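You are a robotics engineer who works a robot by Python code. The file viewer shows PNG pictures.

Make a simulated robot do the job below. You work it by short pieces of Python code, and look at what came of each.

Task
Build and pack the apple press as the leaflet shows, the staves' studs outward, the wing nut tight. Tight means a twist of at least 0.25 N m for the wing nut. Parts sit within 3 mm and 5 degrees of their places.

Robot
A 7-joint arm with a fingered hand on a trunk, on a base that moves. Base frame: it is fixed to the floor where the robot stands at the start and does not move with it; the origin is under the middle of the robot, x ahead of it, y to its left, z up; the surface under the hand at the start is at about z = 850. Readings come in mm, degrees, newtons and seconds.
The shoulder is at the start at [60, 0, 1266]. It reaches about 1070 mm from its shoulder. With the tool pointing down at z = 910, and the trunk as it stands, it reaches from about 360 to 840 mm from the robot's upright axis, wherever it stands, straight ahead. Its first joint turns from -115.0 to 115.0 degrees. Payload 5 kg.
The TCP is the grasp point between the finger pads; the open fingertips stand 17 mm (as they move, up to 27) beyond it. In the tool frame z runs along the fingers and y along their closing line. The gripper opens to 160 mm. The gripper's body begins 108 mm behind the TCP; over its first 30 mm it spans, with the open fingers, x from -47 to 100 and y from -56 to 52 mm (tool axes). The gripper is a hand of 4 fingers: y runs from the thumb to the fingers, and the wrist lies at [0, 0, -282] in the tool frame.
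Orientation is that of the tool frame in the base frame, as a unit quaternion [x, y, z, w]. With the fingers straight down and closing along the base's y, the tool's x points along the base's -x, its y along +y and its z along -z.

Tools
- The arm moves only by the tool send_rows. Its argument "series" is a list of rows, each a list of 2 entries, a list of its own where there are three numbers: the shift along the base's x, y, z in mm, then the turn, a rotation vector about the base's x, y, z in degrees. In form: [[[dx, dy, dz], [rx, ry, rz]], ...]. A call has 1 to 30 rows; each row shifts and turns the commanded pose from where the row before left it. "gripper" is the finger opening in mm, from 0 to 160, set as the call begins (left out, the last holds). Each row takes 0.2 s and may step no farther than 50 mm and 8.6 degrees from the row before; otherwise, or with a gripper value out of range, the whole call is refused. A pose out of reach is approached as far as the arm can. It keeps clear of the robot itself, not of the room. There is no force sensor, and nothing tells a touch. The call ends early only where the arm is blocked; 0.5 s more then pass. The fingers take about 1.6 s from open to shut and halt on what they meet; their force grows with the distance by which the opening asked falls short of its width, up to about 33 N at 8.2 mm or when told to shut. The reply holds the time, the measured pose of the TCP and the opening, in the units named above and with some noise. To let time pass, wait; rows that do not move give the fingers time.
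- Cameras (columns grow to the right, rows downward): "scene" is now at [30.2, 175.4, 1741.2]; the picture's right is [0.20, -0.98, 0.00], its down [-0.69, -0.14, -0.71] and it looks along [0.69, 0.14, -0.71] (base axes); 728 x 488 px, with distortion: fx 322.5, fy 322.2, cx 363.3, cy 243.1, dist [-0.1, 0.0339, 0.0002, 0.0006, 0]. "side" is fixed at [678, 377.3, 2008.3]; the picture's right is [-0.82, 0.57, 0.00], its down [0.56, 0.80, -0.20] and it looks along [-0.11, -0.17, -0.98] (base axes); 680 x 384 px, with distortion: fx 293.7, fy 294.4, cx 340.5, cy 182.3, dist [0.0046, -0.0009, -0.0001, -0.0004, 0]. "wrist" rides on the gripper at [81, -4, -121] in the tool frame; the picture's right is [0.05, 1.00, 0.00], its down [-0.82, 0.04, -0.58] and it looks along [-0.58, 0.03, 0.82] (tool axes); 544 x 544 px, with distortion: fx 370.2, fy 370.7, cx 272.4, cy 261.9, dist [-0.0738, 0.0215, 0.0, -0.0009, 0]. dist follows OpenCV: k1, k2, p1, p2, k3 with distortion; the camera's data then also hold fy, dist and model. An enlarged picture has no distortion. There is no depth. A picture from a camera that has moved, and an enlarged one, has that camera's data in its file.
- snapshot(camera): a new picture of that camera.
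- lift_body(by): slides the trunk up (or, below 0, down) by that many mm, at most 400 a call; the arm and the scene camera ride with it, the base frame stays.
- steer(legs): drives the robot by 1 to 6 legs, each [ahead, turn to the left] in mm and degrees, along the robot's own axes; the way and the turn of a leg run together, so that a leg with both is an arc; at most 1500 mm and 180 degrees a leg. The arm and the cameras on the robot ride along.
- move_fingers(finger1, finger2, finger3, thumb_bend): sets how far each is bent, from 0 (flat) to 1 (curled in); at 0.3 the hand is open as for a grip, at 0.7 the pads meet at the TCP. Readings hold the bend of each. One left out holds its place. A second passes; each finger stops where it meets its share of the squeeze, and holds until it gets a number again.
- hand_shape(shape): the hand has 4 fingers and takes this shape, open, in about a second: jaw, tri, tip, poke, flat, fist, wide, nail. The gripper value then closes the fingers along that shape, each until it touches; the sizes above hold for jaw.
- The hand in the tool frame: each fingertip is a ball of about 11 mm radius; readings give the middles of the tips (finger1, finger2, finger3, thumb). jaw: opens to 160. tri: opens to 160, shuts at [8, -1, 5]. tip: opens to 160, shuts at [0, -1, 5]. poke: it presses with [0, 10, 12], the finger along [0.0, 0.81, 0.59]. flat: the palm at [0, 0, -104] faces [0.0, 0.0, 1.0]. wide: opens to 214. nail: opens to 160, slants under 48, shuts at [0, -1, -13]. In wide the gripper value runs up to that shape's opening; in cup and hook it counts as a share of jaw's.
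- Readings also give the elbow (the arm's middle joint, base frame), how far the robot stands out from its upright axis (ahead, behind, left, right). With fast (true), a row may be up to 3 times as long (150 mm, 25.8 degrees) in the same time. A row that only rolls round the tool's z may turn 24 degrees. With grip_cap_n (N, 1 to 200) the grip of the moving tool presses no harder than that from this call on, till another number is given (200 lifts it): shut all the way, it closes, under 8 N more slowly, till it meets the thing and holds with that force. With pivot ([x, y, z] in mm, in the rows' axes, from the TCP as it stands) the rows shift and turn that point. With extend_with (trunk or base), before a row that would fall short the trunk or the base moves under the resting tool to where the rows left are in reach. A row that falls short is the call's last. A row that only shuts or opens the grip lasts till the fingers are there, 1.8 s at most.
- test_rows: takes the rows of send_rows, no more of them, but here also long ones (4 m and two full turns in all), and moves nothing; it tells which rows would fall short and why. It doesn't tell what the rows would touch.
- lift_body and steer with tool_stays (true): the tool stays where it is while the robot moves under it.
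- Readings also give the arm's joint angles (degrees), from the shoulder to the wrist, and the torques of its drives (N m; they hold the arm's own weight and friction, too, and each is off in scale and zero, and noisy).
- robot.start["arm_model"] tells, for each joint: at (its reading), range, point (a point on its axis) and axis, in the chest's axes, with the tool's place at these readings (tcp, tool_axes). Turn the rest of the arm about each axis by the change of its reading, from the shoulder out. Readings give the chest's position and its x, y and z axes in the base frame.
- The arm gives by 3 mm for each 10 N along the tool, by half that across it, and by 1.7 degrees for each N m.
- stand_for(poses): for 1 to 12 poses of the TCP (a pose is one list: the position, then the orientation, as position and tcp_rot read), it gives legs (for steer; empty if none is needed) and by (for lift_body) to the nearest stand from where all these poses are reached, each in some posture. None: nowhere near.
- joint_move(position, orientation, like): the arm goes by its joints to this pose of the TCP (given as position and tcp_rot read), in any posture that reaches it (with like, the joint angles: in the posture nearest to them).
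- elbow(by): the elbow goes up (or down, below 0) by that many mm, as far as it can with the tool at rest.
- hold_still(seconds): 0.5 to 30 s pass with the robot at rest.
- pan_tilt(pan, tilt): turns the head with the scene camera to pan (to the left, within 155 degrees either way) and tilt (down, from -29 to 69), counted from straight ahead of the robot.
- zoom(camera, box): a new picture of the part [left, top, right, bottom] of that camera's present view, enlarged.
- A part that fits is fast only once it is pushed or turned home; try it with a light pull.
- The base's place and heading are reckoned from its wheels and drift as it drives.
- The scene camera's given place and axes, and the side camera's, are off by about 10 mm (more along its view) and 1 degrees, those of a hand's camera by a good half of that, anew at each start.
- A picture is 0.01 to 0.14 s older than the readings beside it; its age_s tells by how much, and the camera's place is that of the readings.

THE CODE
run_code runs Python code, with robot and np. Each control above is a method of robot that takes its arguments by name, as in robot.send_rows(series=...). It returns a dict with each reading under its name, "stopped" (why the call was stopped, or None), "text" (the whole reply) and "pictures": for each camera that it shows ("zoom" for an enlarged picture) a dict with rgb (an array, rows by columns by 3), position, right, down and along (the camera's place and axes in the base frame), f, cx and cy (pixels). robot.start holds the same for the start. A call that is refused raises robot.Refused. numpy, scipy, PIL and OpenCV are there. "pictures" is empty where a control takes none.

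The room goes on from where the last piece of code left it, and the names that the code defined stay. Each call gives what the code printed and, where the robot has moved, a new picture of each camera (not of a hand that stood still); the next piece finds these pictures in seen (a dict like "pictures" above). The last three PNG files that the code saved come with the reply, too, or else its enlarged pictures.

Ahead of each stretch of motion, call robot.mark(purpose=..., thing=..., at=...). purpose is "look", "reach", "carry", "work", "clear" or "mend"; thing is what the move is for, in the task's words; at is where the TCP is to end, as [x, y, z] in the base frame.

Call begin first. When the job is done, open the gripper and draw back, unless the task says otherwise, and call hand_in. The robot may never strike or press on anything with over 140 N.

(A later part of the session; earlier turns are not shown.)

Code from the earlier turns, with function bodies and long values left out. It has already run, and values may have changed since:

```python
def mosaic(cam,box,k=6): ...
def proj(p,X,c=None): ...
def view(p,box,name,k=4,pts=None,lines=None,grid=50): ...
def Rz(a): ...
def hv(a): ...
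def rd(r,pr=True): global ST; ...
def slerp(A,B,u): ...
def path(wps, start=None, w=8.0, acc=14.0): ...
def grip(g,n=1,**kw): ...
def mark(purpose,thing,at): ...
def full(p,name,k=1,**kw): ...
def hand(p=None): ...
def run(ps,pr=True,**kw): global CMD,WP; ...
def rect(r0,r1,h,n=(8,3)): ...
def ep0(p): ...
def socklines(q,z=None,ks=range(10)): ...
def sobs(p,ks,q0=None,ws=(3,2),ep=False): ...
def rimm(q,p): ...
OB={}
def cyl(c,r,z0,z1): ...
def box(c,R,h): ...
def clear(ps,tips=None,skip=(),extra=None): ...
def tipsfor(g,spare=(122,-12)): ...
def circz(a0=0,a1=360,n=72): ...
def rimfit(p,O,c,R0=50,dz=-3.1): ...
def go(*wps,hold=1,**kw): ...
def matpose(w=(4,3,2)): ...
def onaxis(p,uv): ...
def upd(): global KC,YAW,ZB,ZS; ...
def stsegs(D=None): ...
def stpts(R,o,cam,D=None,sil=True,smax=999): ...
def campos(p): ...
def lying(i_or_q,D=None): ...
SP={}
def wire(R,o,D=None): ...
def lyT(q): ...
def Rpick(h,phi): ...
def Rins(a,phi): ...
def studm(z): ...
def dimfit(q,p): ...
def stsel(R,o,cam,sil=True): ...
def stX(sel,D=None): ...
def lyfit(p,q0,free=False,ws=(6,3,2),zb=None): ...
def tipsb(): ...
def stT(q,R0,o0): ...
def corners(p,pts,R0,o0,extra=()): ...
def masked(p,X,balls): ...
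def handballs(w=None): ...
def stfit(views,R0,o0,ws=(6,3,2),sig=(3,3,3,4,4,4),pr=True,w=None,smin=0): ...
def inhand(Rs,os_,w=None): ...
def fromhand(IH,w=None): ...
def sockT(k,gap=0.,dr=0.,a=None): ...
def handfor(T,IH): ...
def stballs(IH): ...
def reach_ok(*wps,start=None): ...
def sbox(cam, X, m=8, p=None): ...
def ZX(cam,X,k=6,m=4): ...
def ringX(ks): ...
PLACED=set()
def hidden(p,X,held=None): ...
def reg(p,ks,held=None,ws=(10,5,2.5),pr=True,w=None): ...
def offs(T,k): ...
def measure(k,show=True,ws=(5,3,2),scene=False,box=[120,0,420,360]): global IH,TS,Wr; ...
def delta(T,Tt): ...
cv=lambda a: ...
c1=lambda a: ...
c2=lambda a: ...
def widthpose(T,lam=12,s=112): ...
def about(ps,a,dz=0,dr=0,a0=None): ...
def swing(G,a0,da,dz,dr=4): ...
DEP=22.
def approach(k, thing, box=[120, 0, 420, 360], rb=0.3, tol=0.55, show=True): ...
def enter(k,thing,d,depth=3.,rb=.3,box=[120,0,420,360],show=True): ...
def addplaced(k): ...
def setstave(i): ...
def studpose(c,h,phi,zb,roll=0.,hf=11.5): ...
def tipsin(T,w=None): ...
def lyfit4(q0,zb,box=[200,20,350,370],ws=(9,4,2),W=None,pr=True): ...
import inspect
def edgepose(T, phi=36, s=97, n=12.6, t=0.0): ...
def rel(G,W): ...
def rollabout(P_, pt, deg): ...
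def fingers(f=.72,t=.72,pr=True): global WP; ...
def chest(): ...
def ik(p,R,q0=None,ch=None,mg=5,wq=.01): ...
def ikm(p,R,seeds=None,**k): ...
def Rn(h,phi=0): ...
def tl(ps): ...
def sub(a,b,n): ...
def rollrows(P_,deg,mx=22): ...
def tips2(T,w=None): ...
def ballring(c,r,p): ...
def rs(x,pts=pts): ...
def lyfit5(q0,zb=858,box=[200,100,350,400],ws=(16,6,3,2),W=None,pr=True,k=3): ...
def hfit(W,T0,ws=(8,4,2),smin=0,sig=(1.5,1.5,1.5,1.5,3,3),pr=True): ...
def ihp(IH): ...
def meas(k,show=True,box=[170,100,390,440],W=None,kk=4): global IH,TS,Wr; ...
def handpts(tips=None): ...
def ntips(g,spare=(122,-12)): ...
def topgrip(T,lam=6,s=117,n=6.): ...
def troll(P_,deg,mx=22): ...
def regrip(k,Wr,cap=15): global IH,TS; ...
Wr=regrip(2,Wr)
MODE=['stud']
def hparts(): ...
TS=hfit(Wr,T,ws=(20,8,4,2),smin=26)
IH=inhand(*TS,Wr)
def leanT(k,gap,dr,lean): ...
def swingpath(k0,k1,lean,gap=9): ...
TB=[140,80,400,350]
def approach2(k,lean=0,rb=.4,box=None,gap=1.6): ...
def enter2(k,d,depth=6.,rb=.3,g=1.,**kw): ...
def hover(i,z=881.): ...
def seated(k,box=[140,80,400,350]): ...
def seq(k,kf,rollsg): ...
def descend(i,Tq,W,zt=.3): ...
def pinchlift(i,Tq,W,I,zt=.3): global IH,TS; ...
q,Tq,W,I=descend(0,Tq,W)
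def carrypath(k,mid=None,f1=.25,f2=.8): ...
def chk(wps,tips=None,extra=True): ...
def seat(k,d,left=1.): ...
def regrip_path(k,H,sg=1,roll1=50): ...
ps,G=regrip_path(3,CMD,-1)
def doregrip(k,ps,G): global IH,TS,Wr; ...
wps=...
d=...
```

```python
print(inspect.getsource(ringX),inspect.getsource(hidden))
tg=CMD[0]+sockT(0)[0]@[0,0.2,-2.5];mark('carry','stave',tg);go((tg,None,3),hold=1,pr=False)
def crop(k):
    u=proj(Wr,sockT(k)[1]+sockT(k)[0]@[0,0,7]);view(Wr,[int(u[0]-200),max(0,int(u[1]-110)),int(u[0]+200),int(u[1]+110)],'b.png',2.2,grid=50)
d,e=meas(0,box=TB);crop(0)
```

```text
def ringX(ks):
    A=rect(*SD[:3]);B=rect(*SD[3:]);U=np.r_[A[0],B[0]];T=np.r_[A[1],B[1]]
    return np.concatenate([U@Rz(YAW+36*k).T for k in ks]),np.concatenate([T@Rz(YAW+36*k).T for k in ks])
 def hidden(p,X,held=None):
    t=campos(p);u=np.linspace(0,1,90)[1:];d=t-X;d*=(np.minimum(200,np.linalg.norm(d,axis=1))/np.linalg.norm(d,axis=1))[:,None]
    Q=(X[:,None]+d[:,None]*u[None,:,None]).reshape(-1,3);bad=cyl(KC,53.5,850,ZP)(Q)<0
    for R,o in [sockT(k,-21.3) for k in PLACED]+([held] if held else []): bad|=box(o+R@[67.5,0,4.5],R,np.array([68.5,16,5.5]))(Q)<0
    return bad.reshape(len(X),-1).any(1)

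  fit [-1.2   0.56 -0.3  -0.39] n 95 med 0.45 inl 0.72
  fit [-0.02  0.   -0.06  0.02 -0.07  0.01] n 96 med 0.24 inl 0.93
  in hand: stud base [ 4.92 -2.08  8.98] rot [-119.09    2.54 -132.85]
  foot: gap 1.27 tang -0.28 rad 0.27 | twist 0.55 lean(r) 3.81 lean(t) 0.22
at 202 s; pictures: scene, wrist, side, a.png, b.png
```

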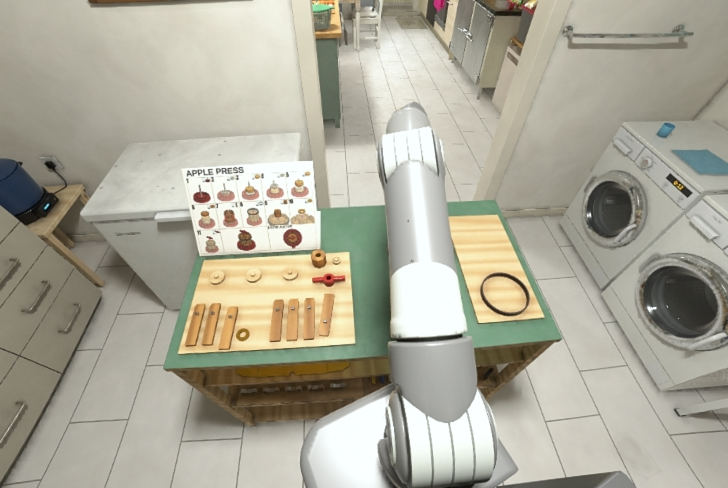

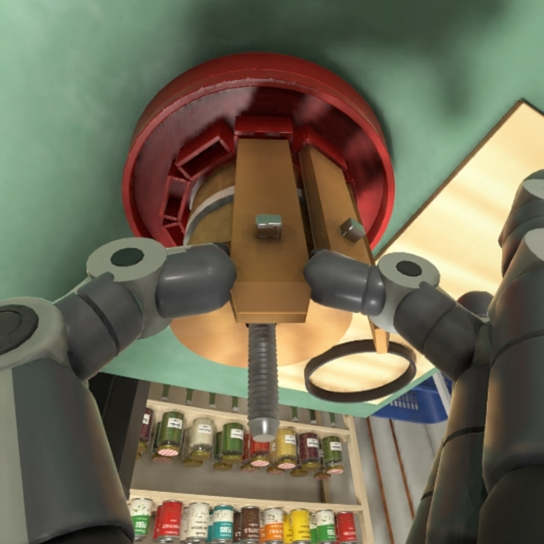

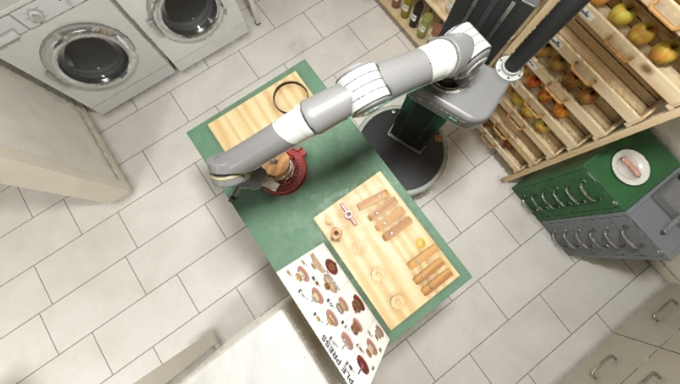

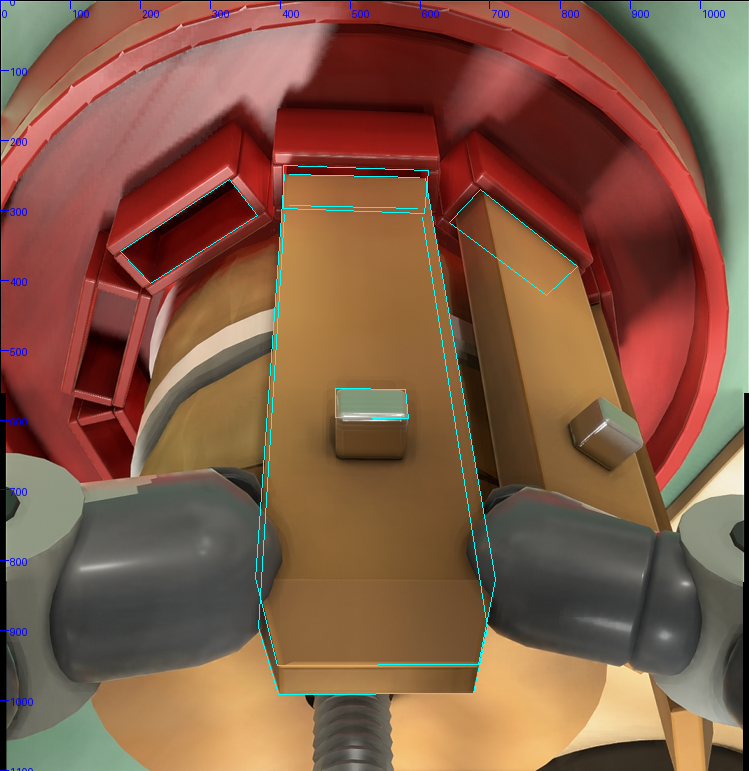

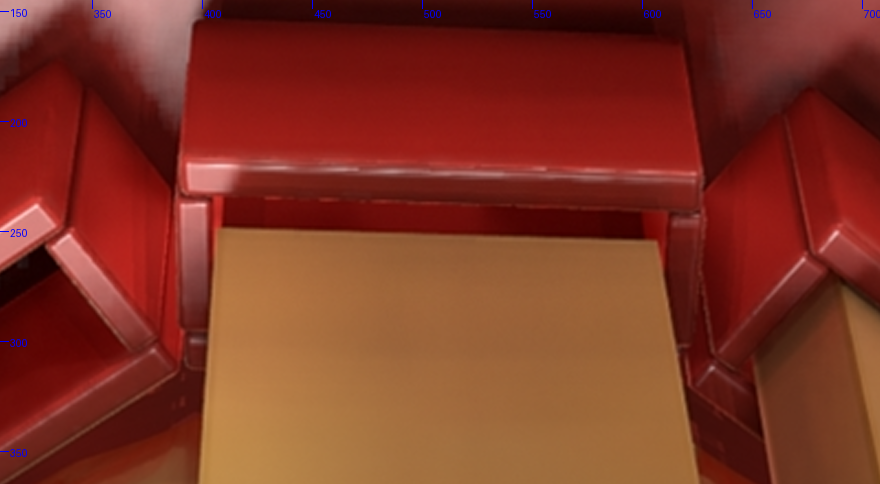

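```python
d,e=enter2(0,d,9.5,.3,g=.5,box=TB)
def letgo_top(k):
    addplaced(k);n=hv(YAW+36*k);U=CMD[0]+[0,0,34]+3*n;mark('clear','stave',U)
    run([(CMD[0]+[0,0,.05],CMD[1]),(CMD[0]+[0,0,.1],CMD[1]),(CMD[0]+[0,0,.15],CMD[1])]+path([(U,None,16)]),gripper=38.,pr=False);seated(k)
if d[0]<-7 and abs(d[1])<1.5 and abs(d[2]-.5)<1.6: letgo_top(0)
```

```text
gap reading 23.3 err [ 0.78 -0.18  1.44]
  fit [-1.63  1.53 -0.83 -0.48] n 104 med 0.54 inl 0.77
  fit [-0.32  0.02 -0.12 -0.21  0.57  0.04] n 79 med 0.14 inl 0.97
  in hand: stud base [ 4.84 -2.08  9.35] rot [-118.5     2.84 -133.52]
  foot: gap -9.45 tang 0.42 rad 0.95 | twist 0.52 lean(r) 3.19 lean(t) 0.32
  fit [-1.49 -0.47 -1.27  0.07] n 100 med 0.37 inl 0.76
  fit [ 2.41  0.38  1.33 -0.28 -0.27  0.03] n 79 med 0.33 inl 0.8
  foot: gap -19.55 tang 0.30 rad 0.87 | twist -0.28 lean(r) 0.27 lean(t) 0.03
at 206 s; pictures: scene, wrist, side, a.png
```

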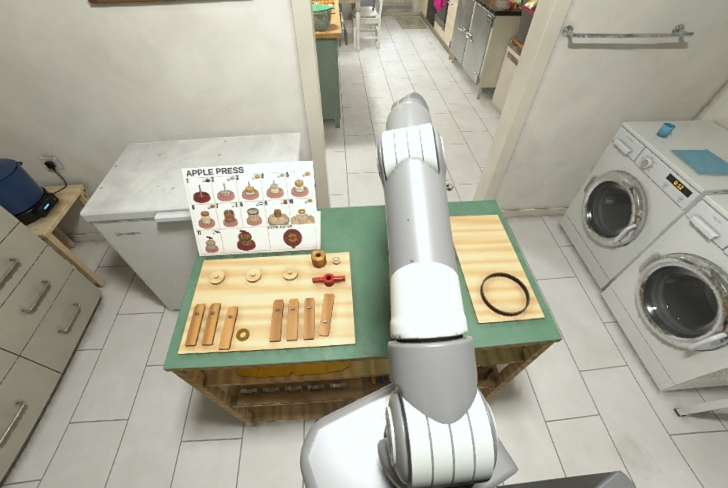

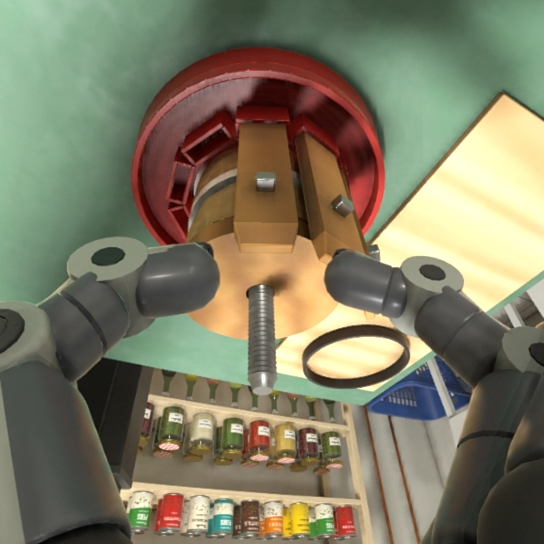

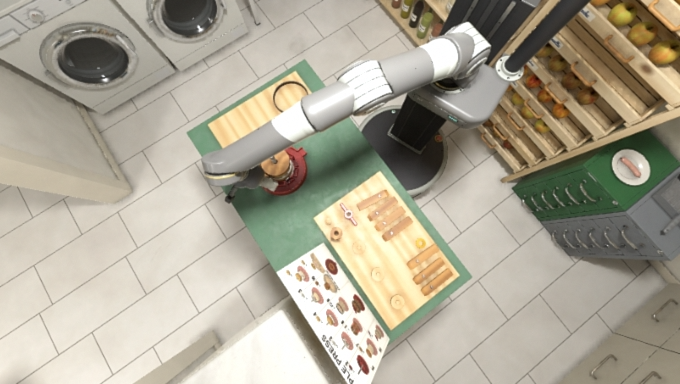

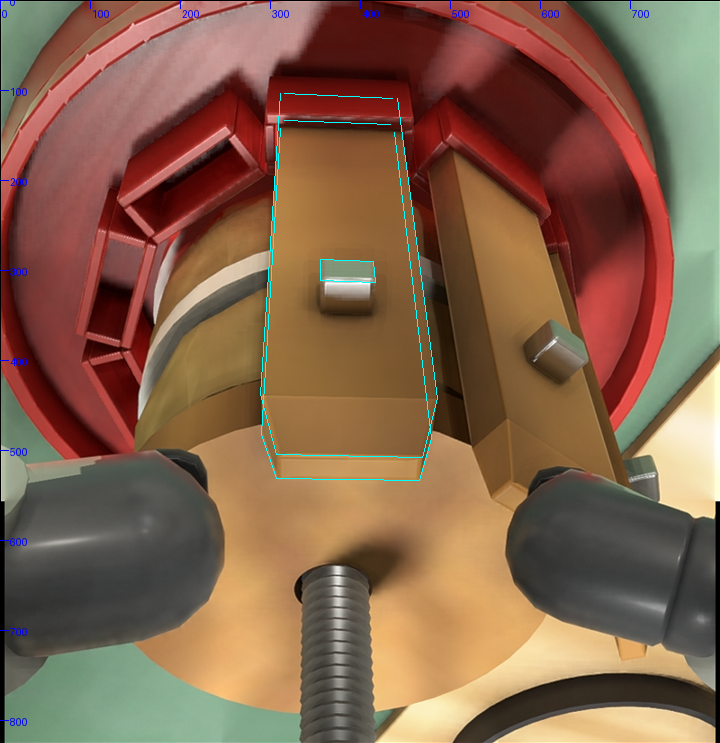

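```python
def tostave(i,wps0):
    global q,Tq,W
    MODE[0]='stud';Hh=hover(i);d=Hh[0]-wps0[-1][0];d=d*[1,1,0]/np.linalg.norm(d[:2])
    wps=list(wps0)+[(Hh[0]-12*d+[0,0,45],Hh[1],45,25),(Hh[0],Hh[1],18)];ps=path(wps);clear(ps[1:],ntips(24));return wps
def flyto(i,wps):
    global q,Tq,W
    mark('reach','stave',wps[-1][0]);go(*wps,hold=2,gripper=14.,grip_cap_n=10)
    q,Tq,W=lyfit5(SP[i],box=[170,100,380,410],k=4,ws=(24,10,4,2));tips2(Tq,W);full(W,'a.png',.6,lines=wire(*Tq))
wps=tostave(2,[(np.array([752,48,1068.]),None,30,25),(np.array([660,165,1062.]),slerp(CMD[1],Rn(0),.5),45,40)])
flyto(2,wps)
```

```text
clear 14 {'sd3': (10.4, 13, [0.0, -38.0, -17.0]), 'sd2': (14.3, 13, [0.0, 21.0, -11.0]), 'st2': (16.1, 13, [0.0, 21.0, -11.0]), 'st3': (16.4, 13, [0.0, -32.0, -15.0]), 'st1': (17.7, 13, [0.0, 33.0, -15.0]), 'table': (23.1, 13, [0.0, 21.0, -11.0])}
t 209.1 stop None pos [494.0, 357.7, 882.8] rot [1.0, 0.0, 0.002, 0.002] gap 13.1 nail 
 tips [[30.2, 123.8, -15.1], [0.0, 17.3, -11.9], [-30.3, 124.5, -15.4], [0.1, -19.9, -13.7]] bend [0.02, 0.72, 0.02, 0.57] 
 q [-16.3, 44.0, -10.6, 116.2, 13.5, 24.6, 95.4] tau [-0.25, -25.0, -1.77, -6.32, 0.24, -0.18, -0.01] trunk [25.0, 113.7, 1265.2]
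 rows 17 hand [492.87 357.66 883.36] err [ 1.36 -1.44  2.36] [-0.23 -0.25 -0.34]
  fit [489.84 360.35   0.33 859.25] n 69 med 0.18 inl 1.0
  tips (s,t,n): finger [ 98.82 -19.95  36.08] thumb [99.11 17.25 37.73]
at 209 s; pictures: scene, wrist, side, a.png
```

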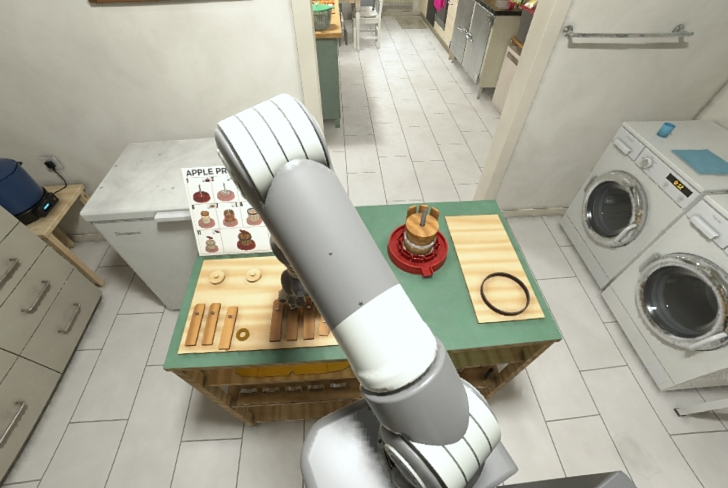

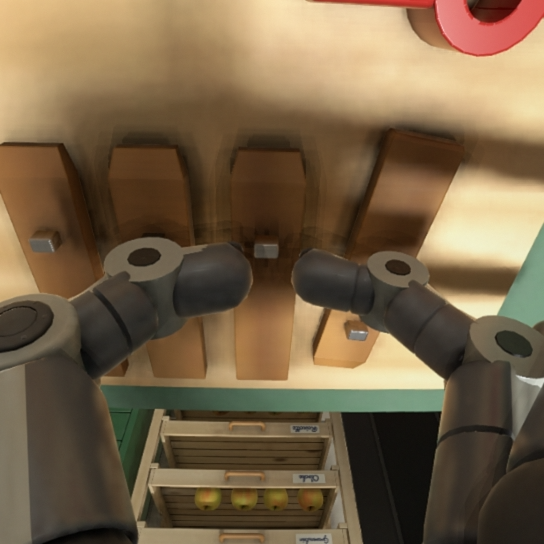

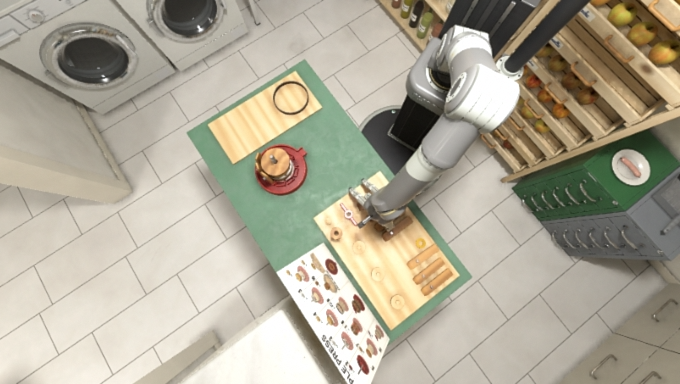

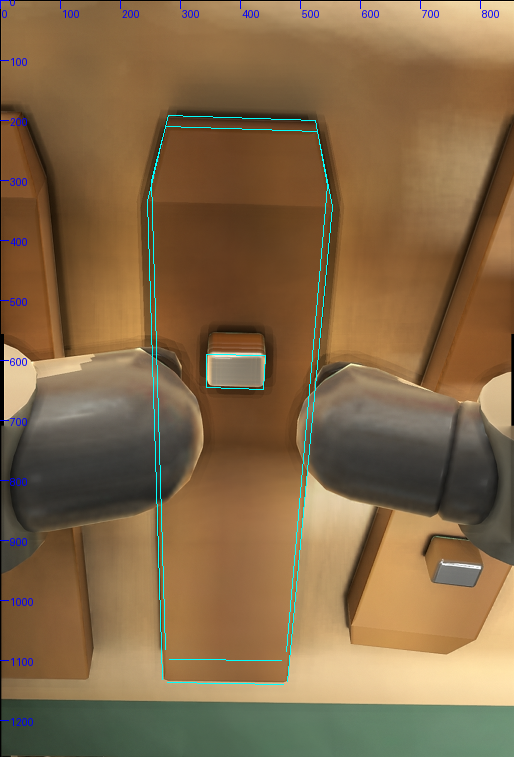

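```python
def pick(i,zt=.3):
    global q,Tq,W,I
    q,Tq,W,I=descend(i,Tq,W,zt)
    if np.abs(I[1]+I[0]@[96.5,0,9]-[.2,-1.2,zt]).max()<2.4: pinchlift(i,Tq,W,I,zt);return True
    full(W,'a.png',.7,lines=wire(*Tq));return False
if pick(2,1.1): wps=carrypath(3);print(chk(wps))
```

```text
fit [490.05 360.57   0.38 859.59] n 69 med 0.12 inl 0.97
  in hand: stud base [ 0.15 -0.91  1.78] rot [0.29 0.18 0.38]
[-0.88, -24.88, -2.0, -6.31, 0.2, -0.16, 0.06]
gap 2.3 [0.2, 10.1, -11.8] [0.2, -15.3, -14.5]
  fit [0.32 0.13 1.5  0.96 3.69 0.22] n 87 med 0.17 inl 1.0
  in hand: stud base [ 0.22 -1.38  2.09] rot [ 0.95 -0.51  0.26]
foot z 875.3
clear 16 {'sockets': (7.0, 15, [-92.0, 9.0, 8.0]), 'stack': (7.6, 15, [-92.0, -1.0, 7.0]), 'tray': (14.5, 15, [-92.0, 9.0, 8.0]), 'st1': (24.5, 0, [-92.0, 9.0, 8.0])}
[880, 886, 896, 906, 911, 911, 911, 913, 915, 918, 922, 924, 923, 920, 915, 907, 900]
True
at 213 s; pictures: scene, wrist, side, a.png
```

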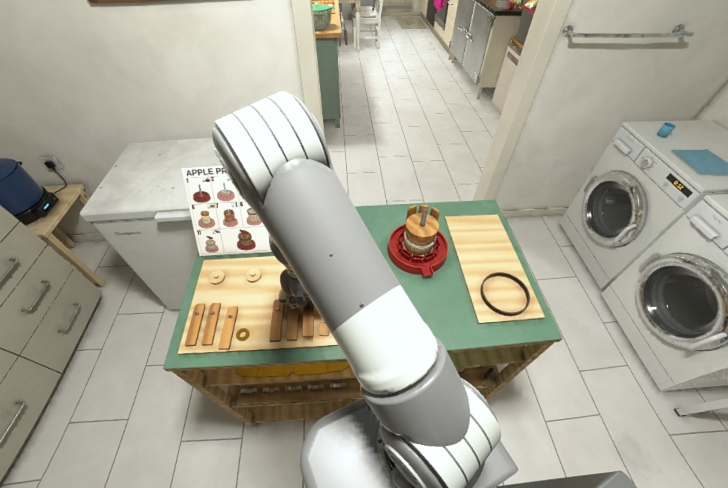

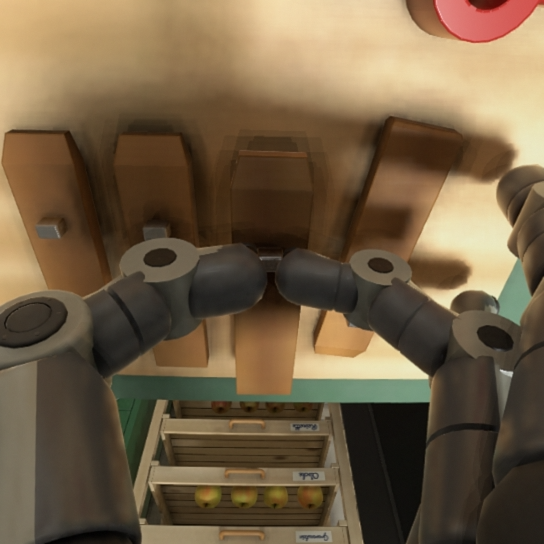

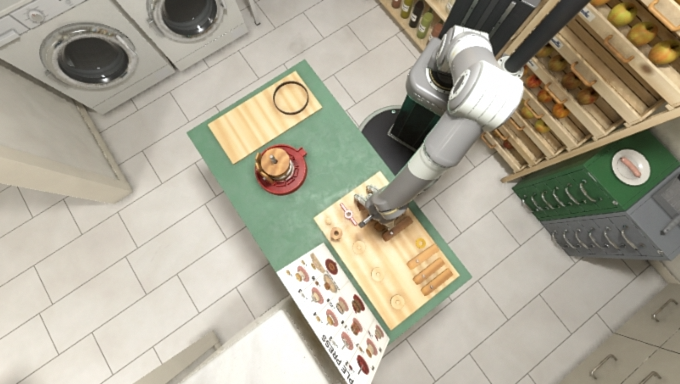

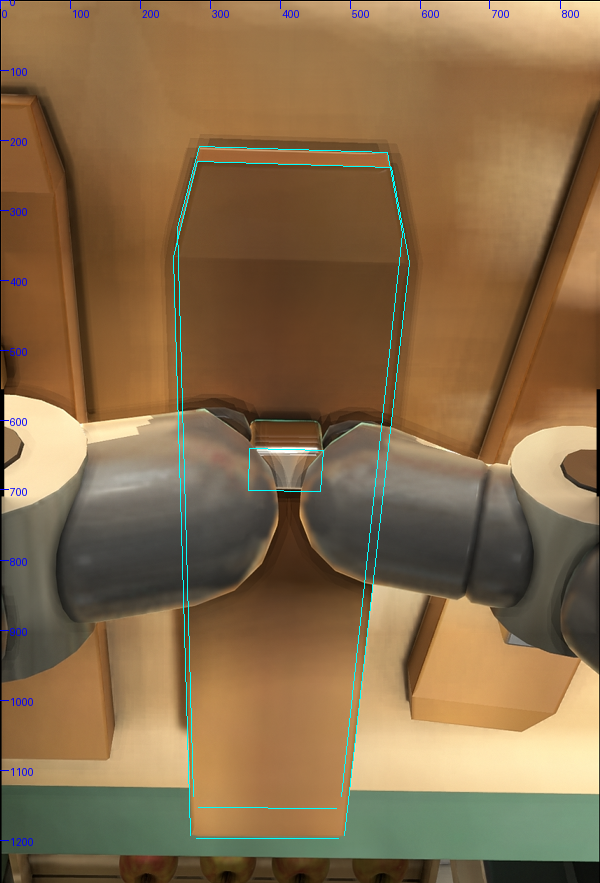

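```python
def carry(k,wps):
    global d,e
    ps=path(wps);ps=[ps[i] for i in np.linspace(0,len(ps)-1,min(len(ps),28)).round().astype(int)];t=tl(ps+[handfor(sockT(k,-10),IH),handfor(sockT(k,-DEP),IH)])
    if not t.startswith('every'): print(t);return False
    mark('carry','stave',wps[-1][0]);go(*wps,hold=2);print(ST['elbow']);d,e=meas(k)
    if abs(d[0]-8)<5 and abs(d[1])<6 and abs(d[2])<7: d,e=approach2(k,0,.3,gap=2.);return True
carry(3,wps)
```

```text
t 218.0 stop None pos [655.8, 48.8, 998.0] rot [0.642, -0.302, 0.639, 0.297] gap 2.2 nail 
 tips [[29.7, 95.1, 4.6], [0.2, 10.1, -11.8], [-29.8, 95.0, 3.7], [0.2, -15.3, -14.5]] bend [0.27, 0.74, 0.26, 0.86] 
 q [-50.0, 93.8, -53.2, 113.7, 120.9, -36.0, 98.7] tau [-1.19, -20.19, -13.72, 2.97, 0.03, -1.78, -0.01] trunk [23.8, 114.7, 1266.4]
 rows 19 hand [655.1   48.1  998.85] err [ 1.33 -1.62  2.1 ] [-0.04 -0.1   0.16]
[235.3, 491.1, 1215.9]
  fit [-0.64 -0.15 -0.01 -0.03] n 167 med 0.34 inl 0.9
  fit [-0.17  0.11 -0.51 -0.43 -0.24 -0.24] n 83 med 0.1 inl 0.96
  in hand: stud base [ 0.06 -1.48  2.6 ] rot [ 0.53 -0.75  0.02]
  foot: gap 9.98 tang 1.05 rad -1.99 | twist -0.24 lean(r) 0.34 lean(t) -0.29
  fit [-0.36 -0.15  0.16 -0.05] n 139 med 0.27 inl 0.96
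  fit [-0.01  0.01 -0.01 -0.08  0.01  0.  ] n 81 med 0.09 inl 0.99
  in hand: stud base [ 0.06 -1.48  2.61] rot [ 0.44 -0.74  0.02]
  foot: gap 2.15 tang -0.07 rad 1.08 | twist -0.33 lean(r) 0.03 lean(t) 0.05
at 219 s; pictures: scene, wrist, side, a.png, b.png
```

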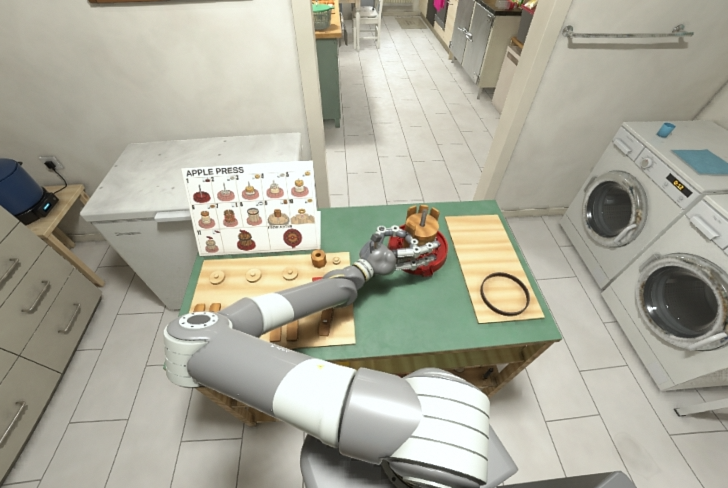

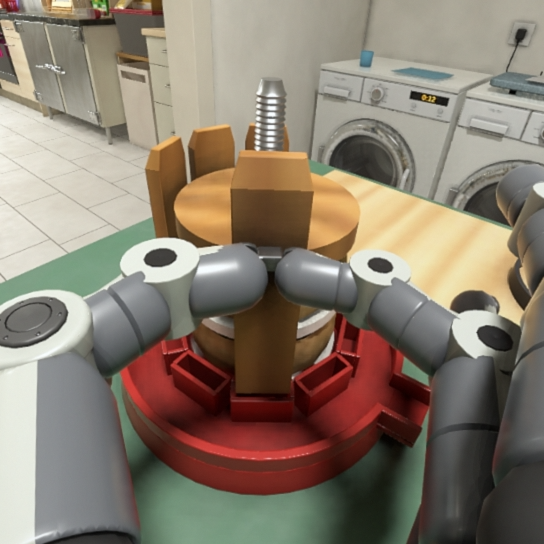

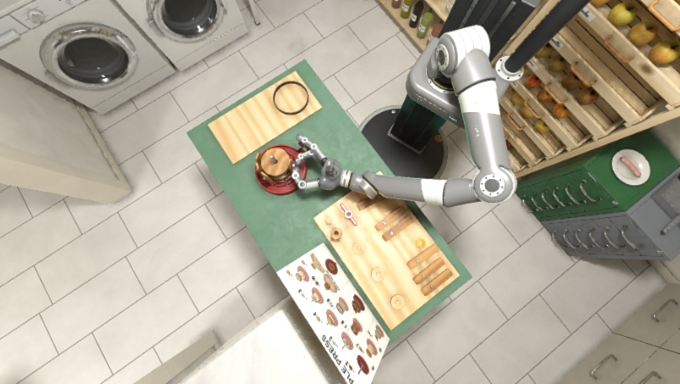

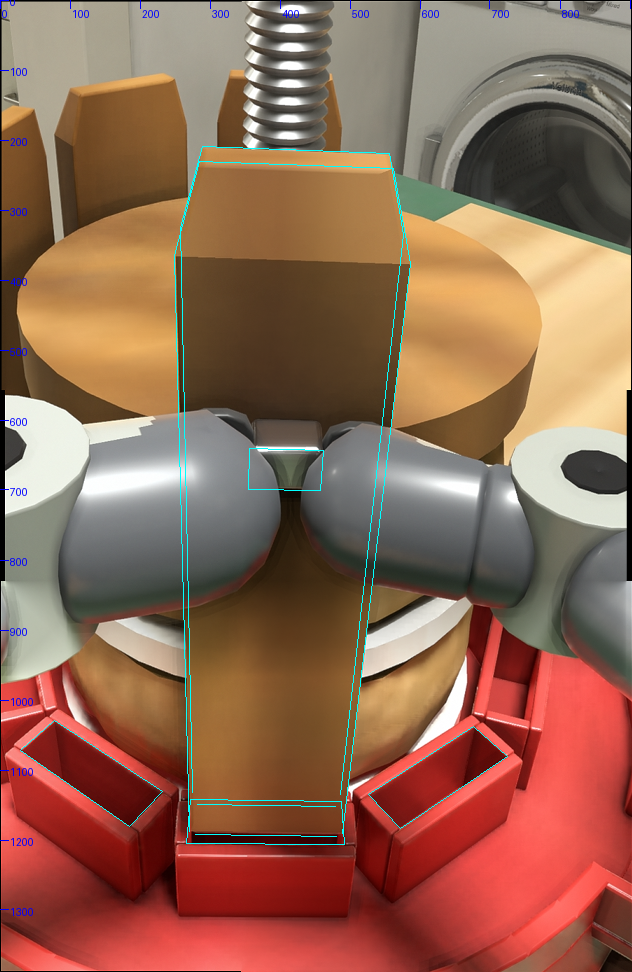

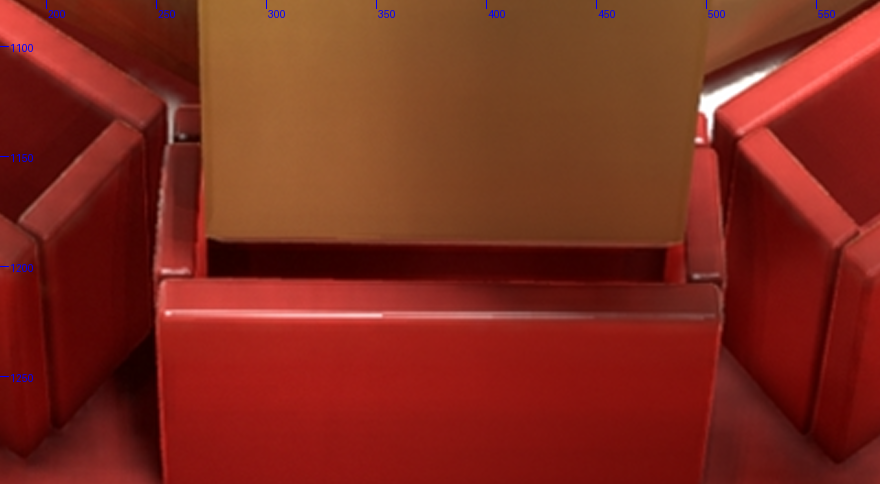

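```python
d,e=enter2(3,d,6,.4,g=.8)
if d[0]<-3.5:
    d,e=seat(3,d);addplaced(3);ps,G=regrip_path(3,CMD,-1);clear(ps,ntips(42));t=tl(ps[:30]);print(t[:60])
    if d[0]<-18 and t.startswith('every') and doregrip(3,ps,G):
        wps=swingpath(3,1,4);print(chk(wps))
```

```text
gap reading 2.2 err [2.   0.59 1.96]
  fit [-0.06  1.11 -0.63 -0.01] n 124 med 0.24 inl 0.98
  fit [-0.01  0.   -0.02  0.04 -0.02  0.08] n 64 med 0.1 inl 0.97
  in hand: stud base [ 0.05 -1.49  2.63] rot [ 0.49 -0.76  0.1 ]
  foot: gap -5.68 tang 0.62 rad 0.47 | twist -0.23 lean(r) -0.05 lean(t) 0.09
  fit [-0.2  -0.35 -0.27 -0.12] n 107 med 0.3 inl 0.99
  fit [-0.01  0.01  0.06 -0.04  0.74 -0.11] n 61 med 0.15 inl 0.97
  in hand: stud base [ 0.   -1.49  2.57] rot [ 0.44 -0.02 -0.01]
  foot: gap -21.66 tang 0.26 rad 0.18 | twist -0.31 lean(r) -0.71 lean(t) -0.05
clear 28 {'pl3': (5.7, 26, [0.0, 30.0, -11.0]), 'stack': (13.1, 27, [0.0, -34.0, -13.0]), 'ps3': (22.1, 0, [0.0, -34.0, -13.0])}
every row is in reach
fingertips at the last pose, as now be
t 229.0 stop None pos [661.4, 44.4, 984.3] rot [0.416, 0.908, -0.001, 0.054] gap 41.0 nail 
 tips [[30.1, 121.5, -13.3], [0.6, 31.7, -12.6], [-30.3, 121.9, -12.0], [0.0, -33.2, -13.9]] bend [0.03, 0.64, 0.03, 0.5] 
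 q [37.8, 39.9, 10.9, 100.4, -26.2, 40.7, -47.2] tau [-0.99, -27.29, 1.2, -10.0, 0.23, -0.42, 0.08] trunk [24.0, 114.4, 1266.3]
 rows 31 hand [661.03  44.14 984.49] err [-0.16 -1.61  0.91] [ 0.24 -0.03 -0.05]
  fit [-1.69 -0.11 -0.56 -0.07] n 110 med 0.31 inl 0.77
  fit [-0.32  0.21  0.04 -0.96  1.38  0.05] n 71 med 0.38 inl 0.82
  foot: gap -22.48 tang 0.03 rad 2.37 | twist -0.96 lean(r) -1.38 lean(t) 0.05
  tips (s,t,n): finger [129.03  32.78   5.34] thumb [127.45 -32.1    4.06]
25.3 [[29.1, 111.6, -5.2], [0.3, 20.8, -12.9], [-29.8, 113.5, -6.3], [-0.3, -25.5, -13.7]]
  fit [-1.18  0.25  0.21  0.08] n 104 med 0.4 inl 0.76
  fit [ 1.23  0.58  0.49  1.38 -0.76  0.15] n 66 med 0.17 inl 0.92
  foot: gap -21.16 tang 0.55 rad 1.54 | twist 0.43 lean(r) -0.62 lean(t) 0.18
  tips (s,t,n): finger [117.58  22.36   6.07] thumb [116.23 -23.92   6.33]
clear 13 {'sockets': (-1.7, 0, [11.0, 4.0, 99.0]), 'tray': (5.8, 0, [11.0, 4.0, 99.0]), 'stack': (6.7, 12, [11.0, -7.0, 98.0]), 'pl0': (6.9, 12, [0.0, 21.0, -13.0]), 'ps0': (22.8, 12, [5.0, 6.0, 46.0])}
[880, 892, 899, 901, 904, 906, 906, 906, 906, 905, 904, 903, 902, 902]
True
at 231 s; pictures: scene, wrist, side, a.png
```

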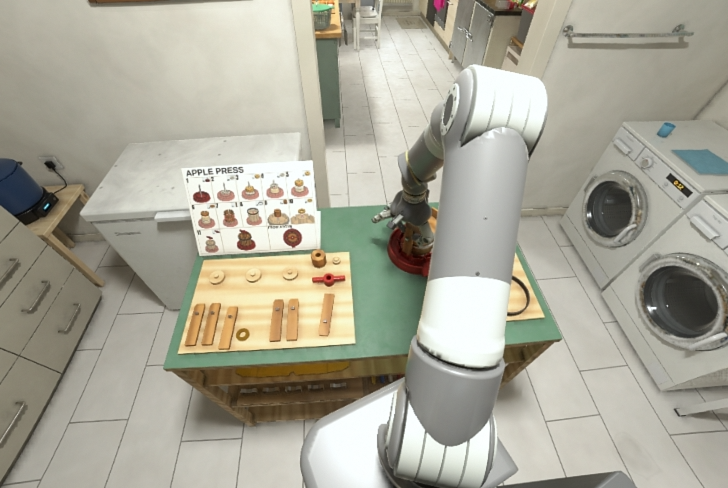

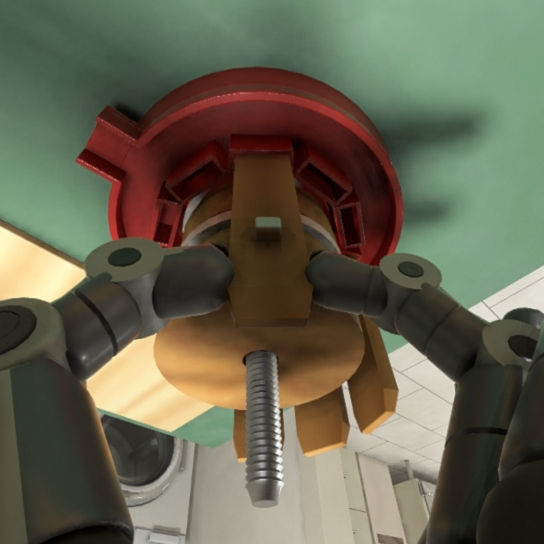

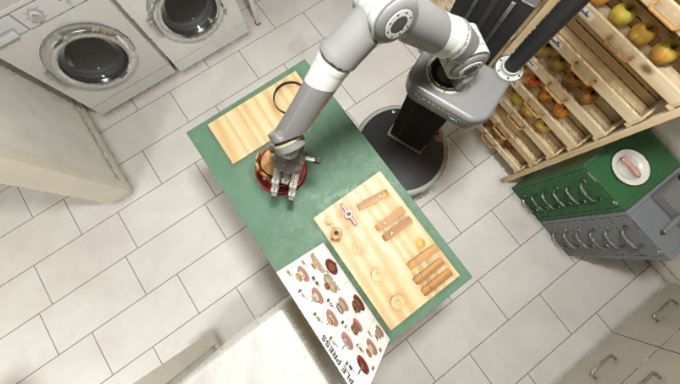

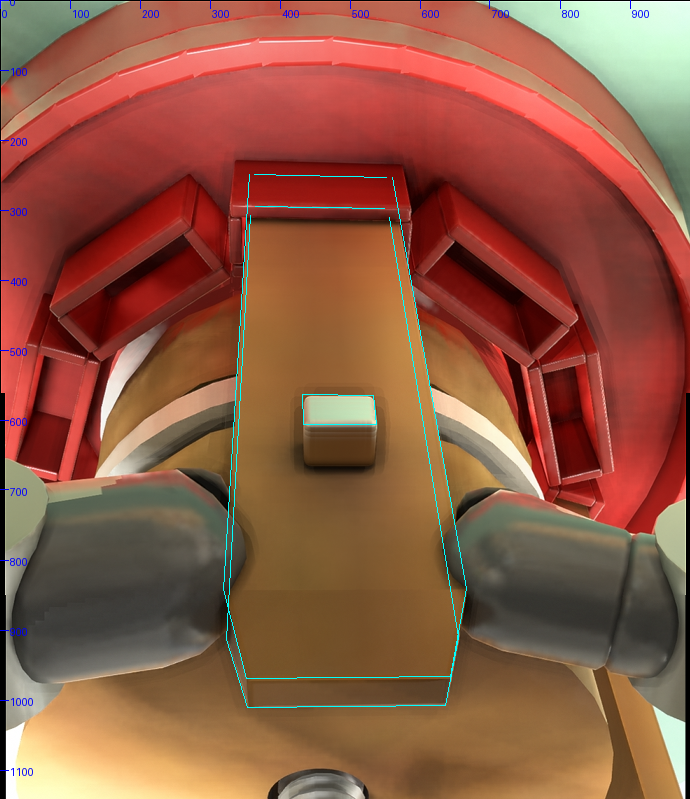

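```python
mark('carry','stave',wps[-1][0]);go(*wps,hold=2,pr=False);d,e=meas(1,box=TB);crop(1)
```

```text
fit [-0.33 -1.07  0.53  0.03] n 107 med 0.56 inl 0.72
  fit [ 0.12  0.32  0.28 -0.05 -0.21  0.18] n 95 med 0.14 inl 0.91
  in hand: stud base [ 5.36 -2.2   6.52] rot [-118.63    2.74 -132.38]
  foot: gap 10.98 tang 2.13 rad 1.16 | twist 0.10 lean(r) 3.97 lean(t) 0.04
at 235 s; pictures: scene, wrist, side, a.png, b.png
```

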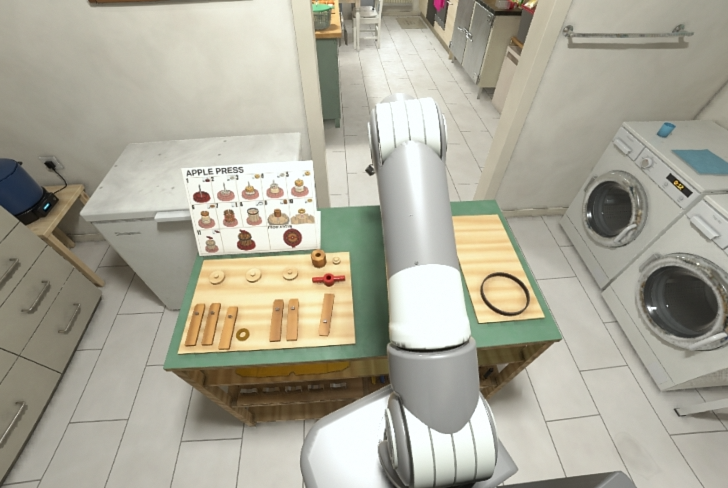

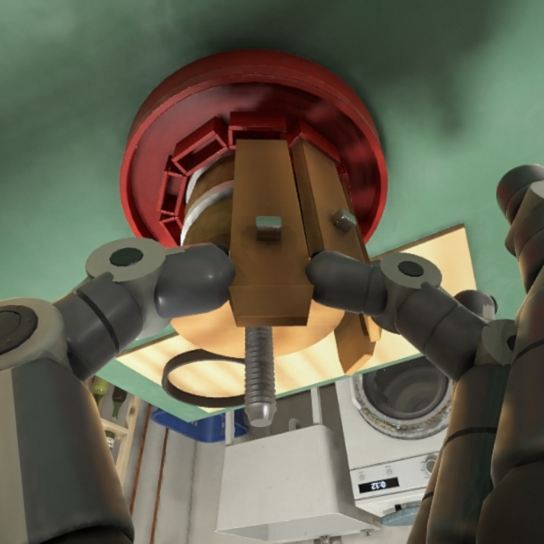

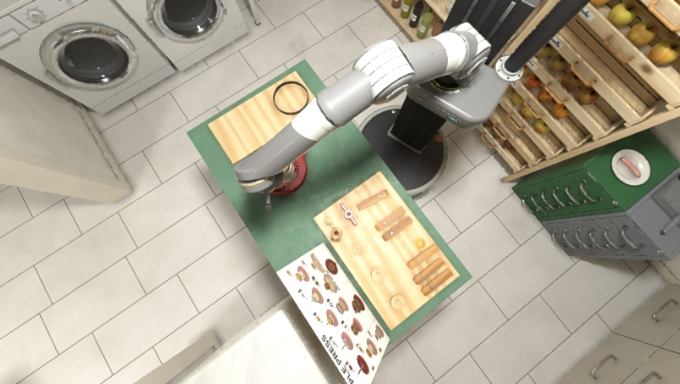

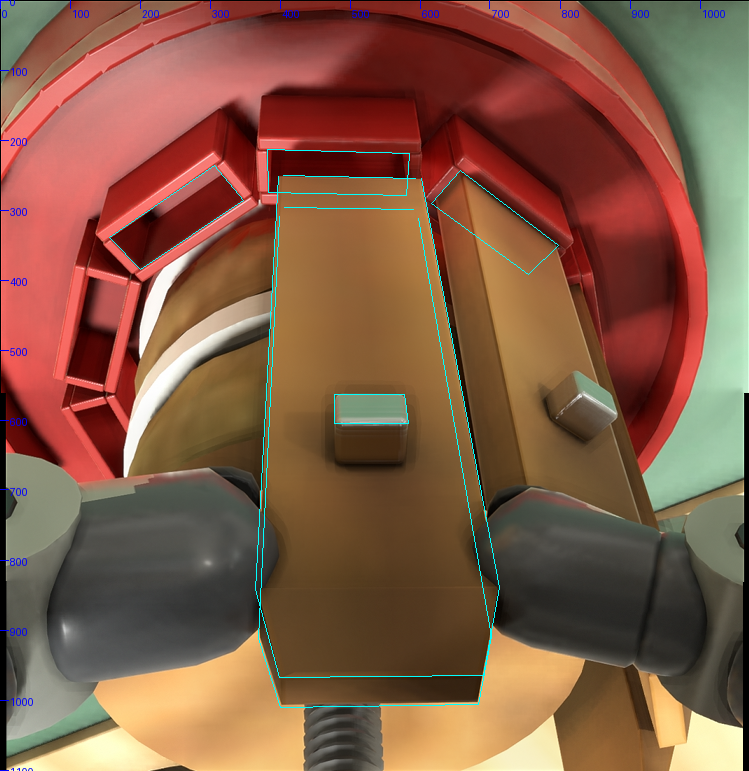

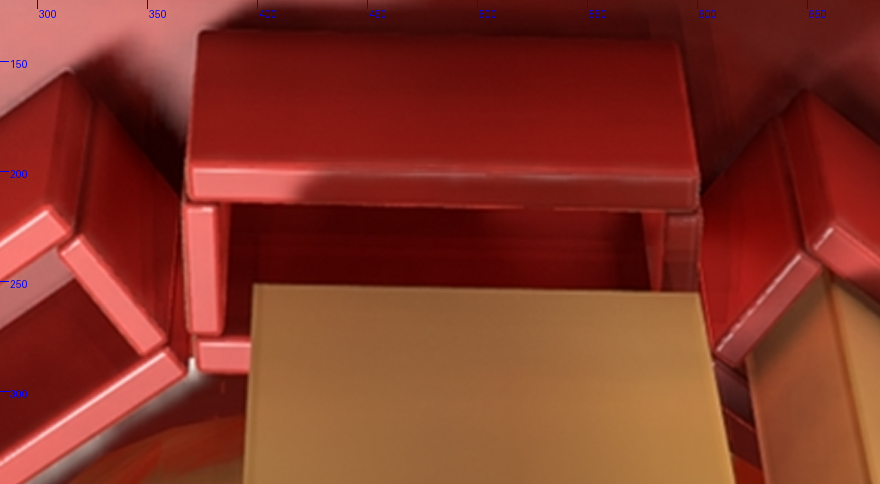

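```python
d,e=approach2(1,4,.5,TB,gap=2.)
if abs(d[1])<1.3 and abs(d[2]-.4)<1.3:
    d,e=enter2(1,d,9.5,.3,g=.7,box=TB)
    if d[0]<-7 and abs(d[1])<1.5 and abs(d[2]-.5)<1.6: letgo_top(1)
```

```text
fit [-1.97 -1.58 -1.25  0.22] n 99 med 0.45 inl 0.76
  fit [ 0.01  0.    0.02 -0.01  0.02  0.01] n 92 med 0.08 inl 0.95
  in hand: stud base [ 5.38 -2.2   6.51] rot [-118.61    2.77 -132.39]
  foot: gap 3.04 tang -0.53 rad 0.95 | twist -0.61 lean(r) 3.94 lean(t) 0.17
 gap reading 26.0 err [ 0.83 -1.    9.66]
  fit [-1.37 -1.29 -1.01  0.08] n 102 med 0.38 inl 0.74
  fit [ 1.57 -0.05 -0.19 -0.32 -1.25  0.2 ] n 71 med 0.09 inl 0.87
  in hand: stud base [ 5.01 -2.18  4.9 ] rot [-120.09    3.31 -131.11]
  foot: gap 0.14 tang -0.02 rad -0.50 | twist -0.78 lean(r) 4.98 lean(t) 0.13
at 237 s; pictures: scene, wrist, side, b.png, a.png
```

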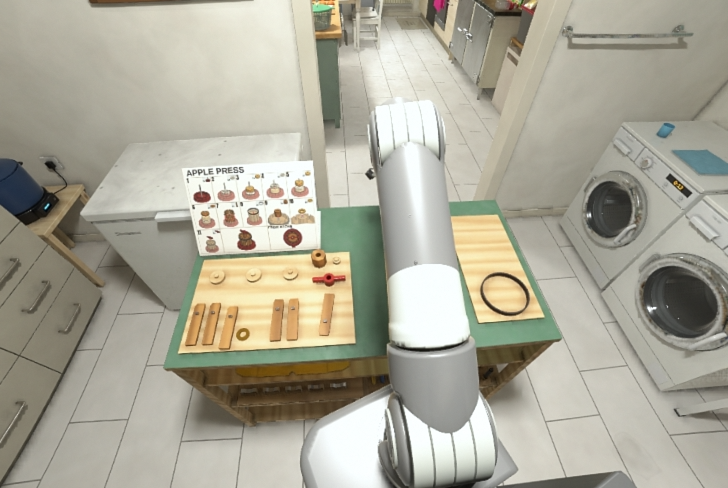

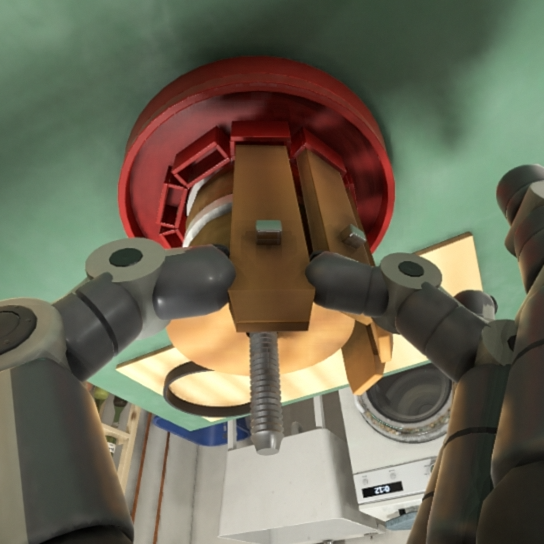

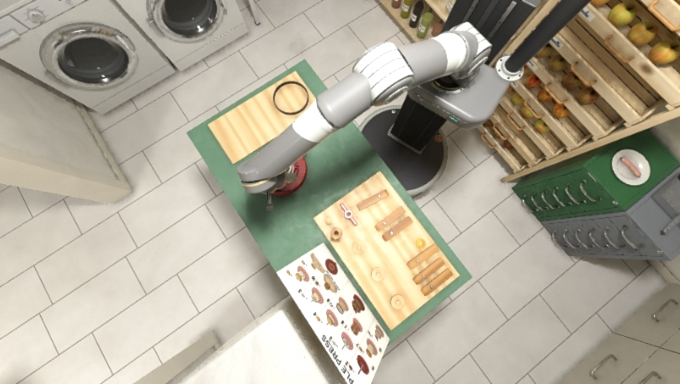

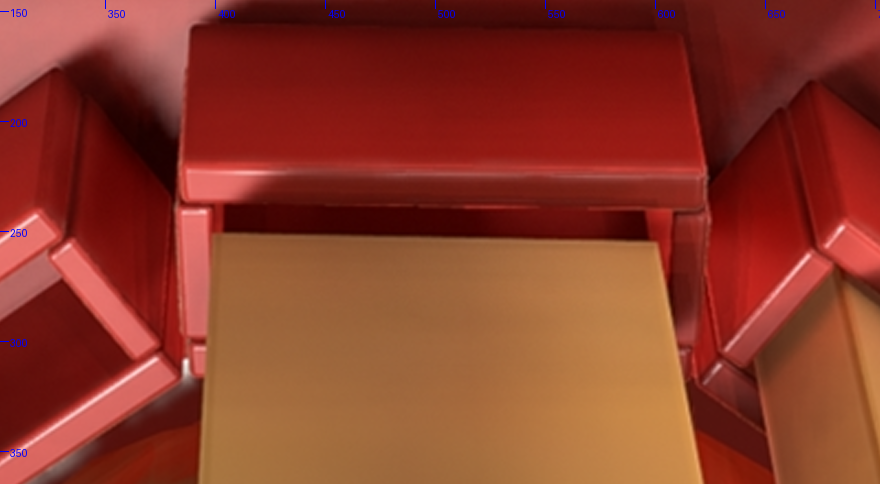

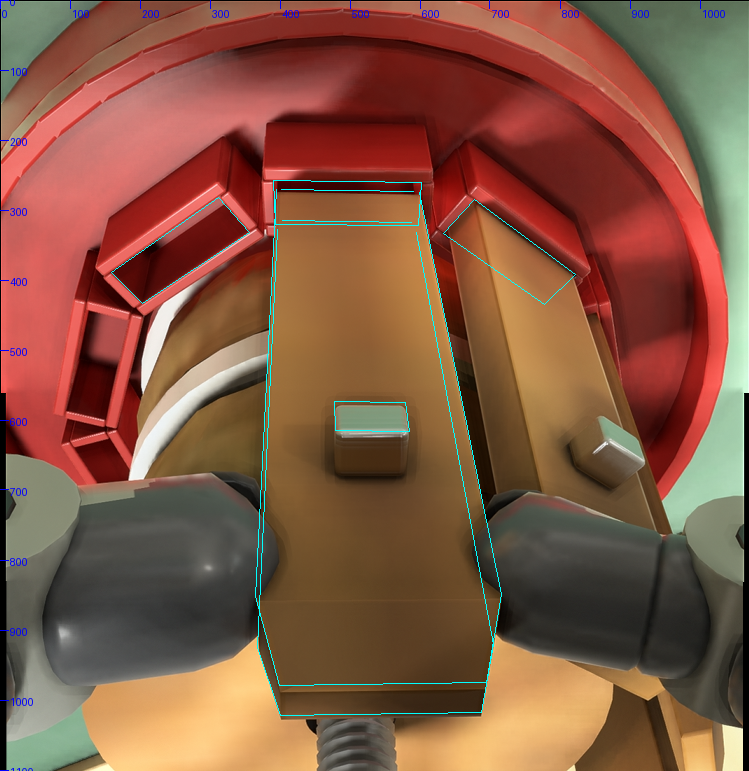

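```python
n1=hv(YAW+36);tg=CMD[0]+[0,0,11]+1.6*n1;mark('mend','stave',tg)
go((CMD[0]+[0,0,10.6],None,6,.3),(tg,None,2),hold=1,pr=False);print(hand()[0]-CMD[0]);d,e=meas(1,box=TB);d,e=meas(1,box=TB);crop(1)
```

```text
[-1.07 -2.12  1.61]
  fit [-2.77 -0.98 -1.18 -0.28] n 97 med 0.6 inl 0.75
  fit [-0.39 -0.01  0.67 -0.72  0.38  0.11] n 97 med 0.42 inl 0.82
  in hand: stud base [ 5.72 -2.25  5.24] rot [-119.93    4.27 -131.78]
  foot: gap 2.75 tang -0.83 rad 0.59 | twist -1.07 lean(r) 4.77 lean(t) 0.46
  fit [-1.52  0.11  0.23  0.18] n 93 med 0.35 inl 0.78
  fit [-1.13 -0.17 -0.86  1.02  0.75 -0.1 ] n 95 med 0.25 inl 0.94
  in hand: stud base [ 4.97 -2.44  6.48] rot [-118.66    3.   -132.17]
  foot: gap 0.10 tang -0.71 rad -0.69 | twist -0.52 lean(r) 4.01 lean(t) 0.41
at 238 s; pictures: scene, wrist, side, a.png, b.png
```

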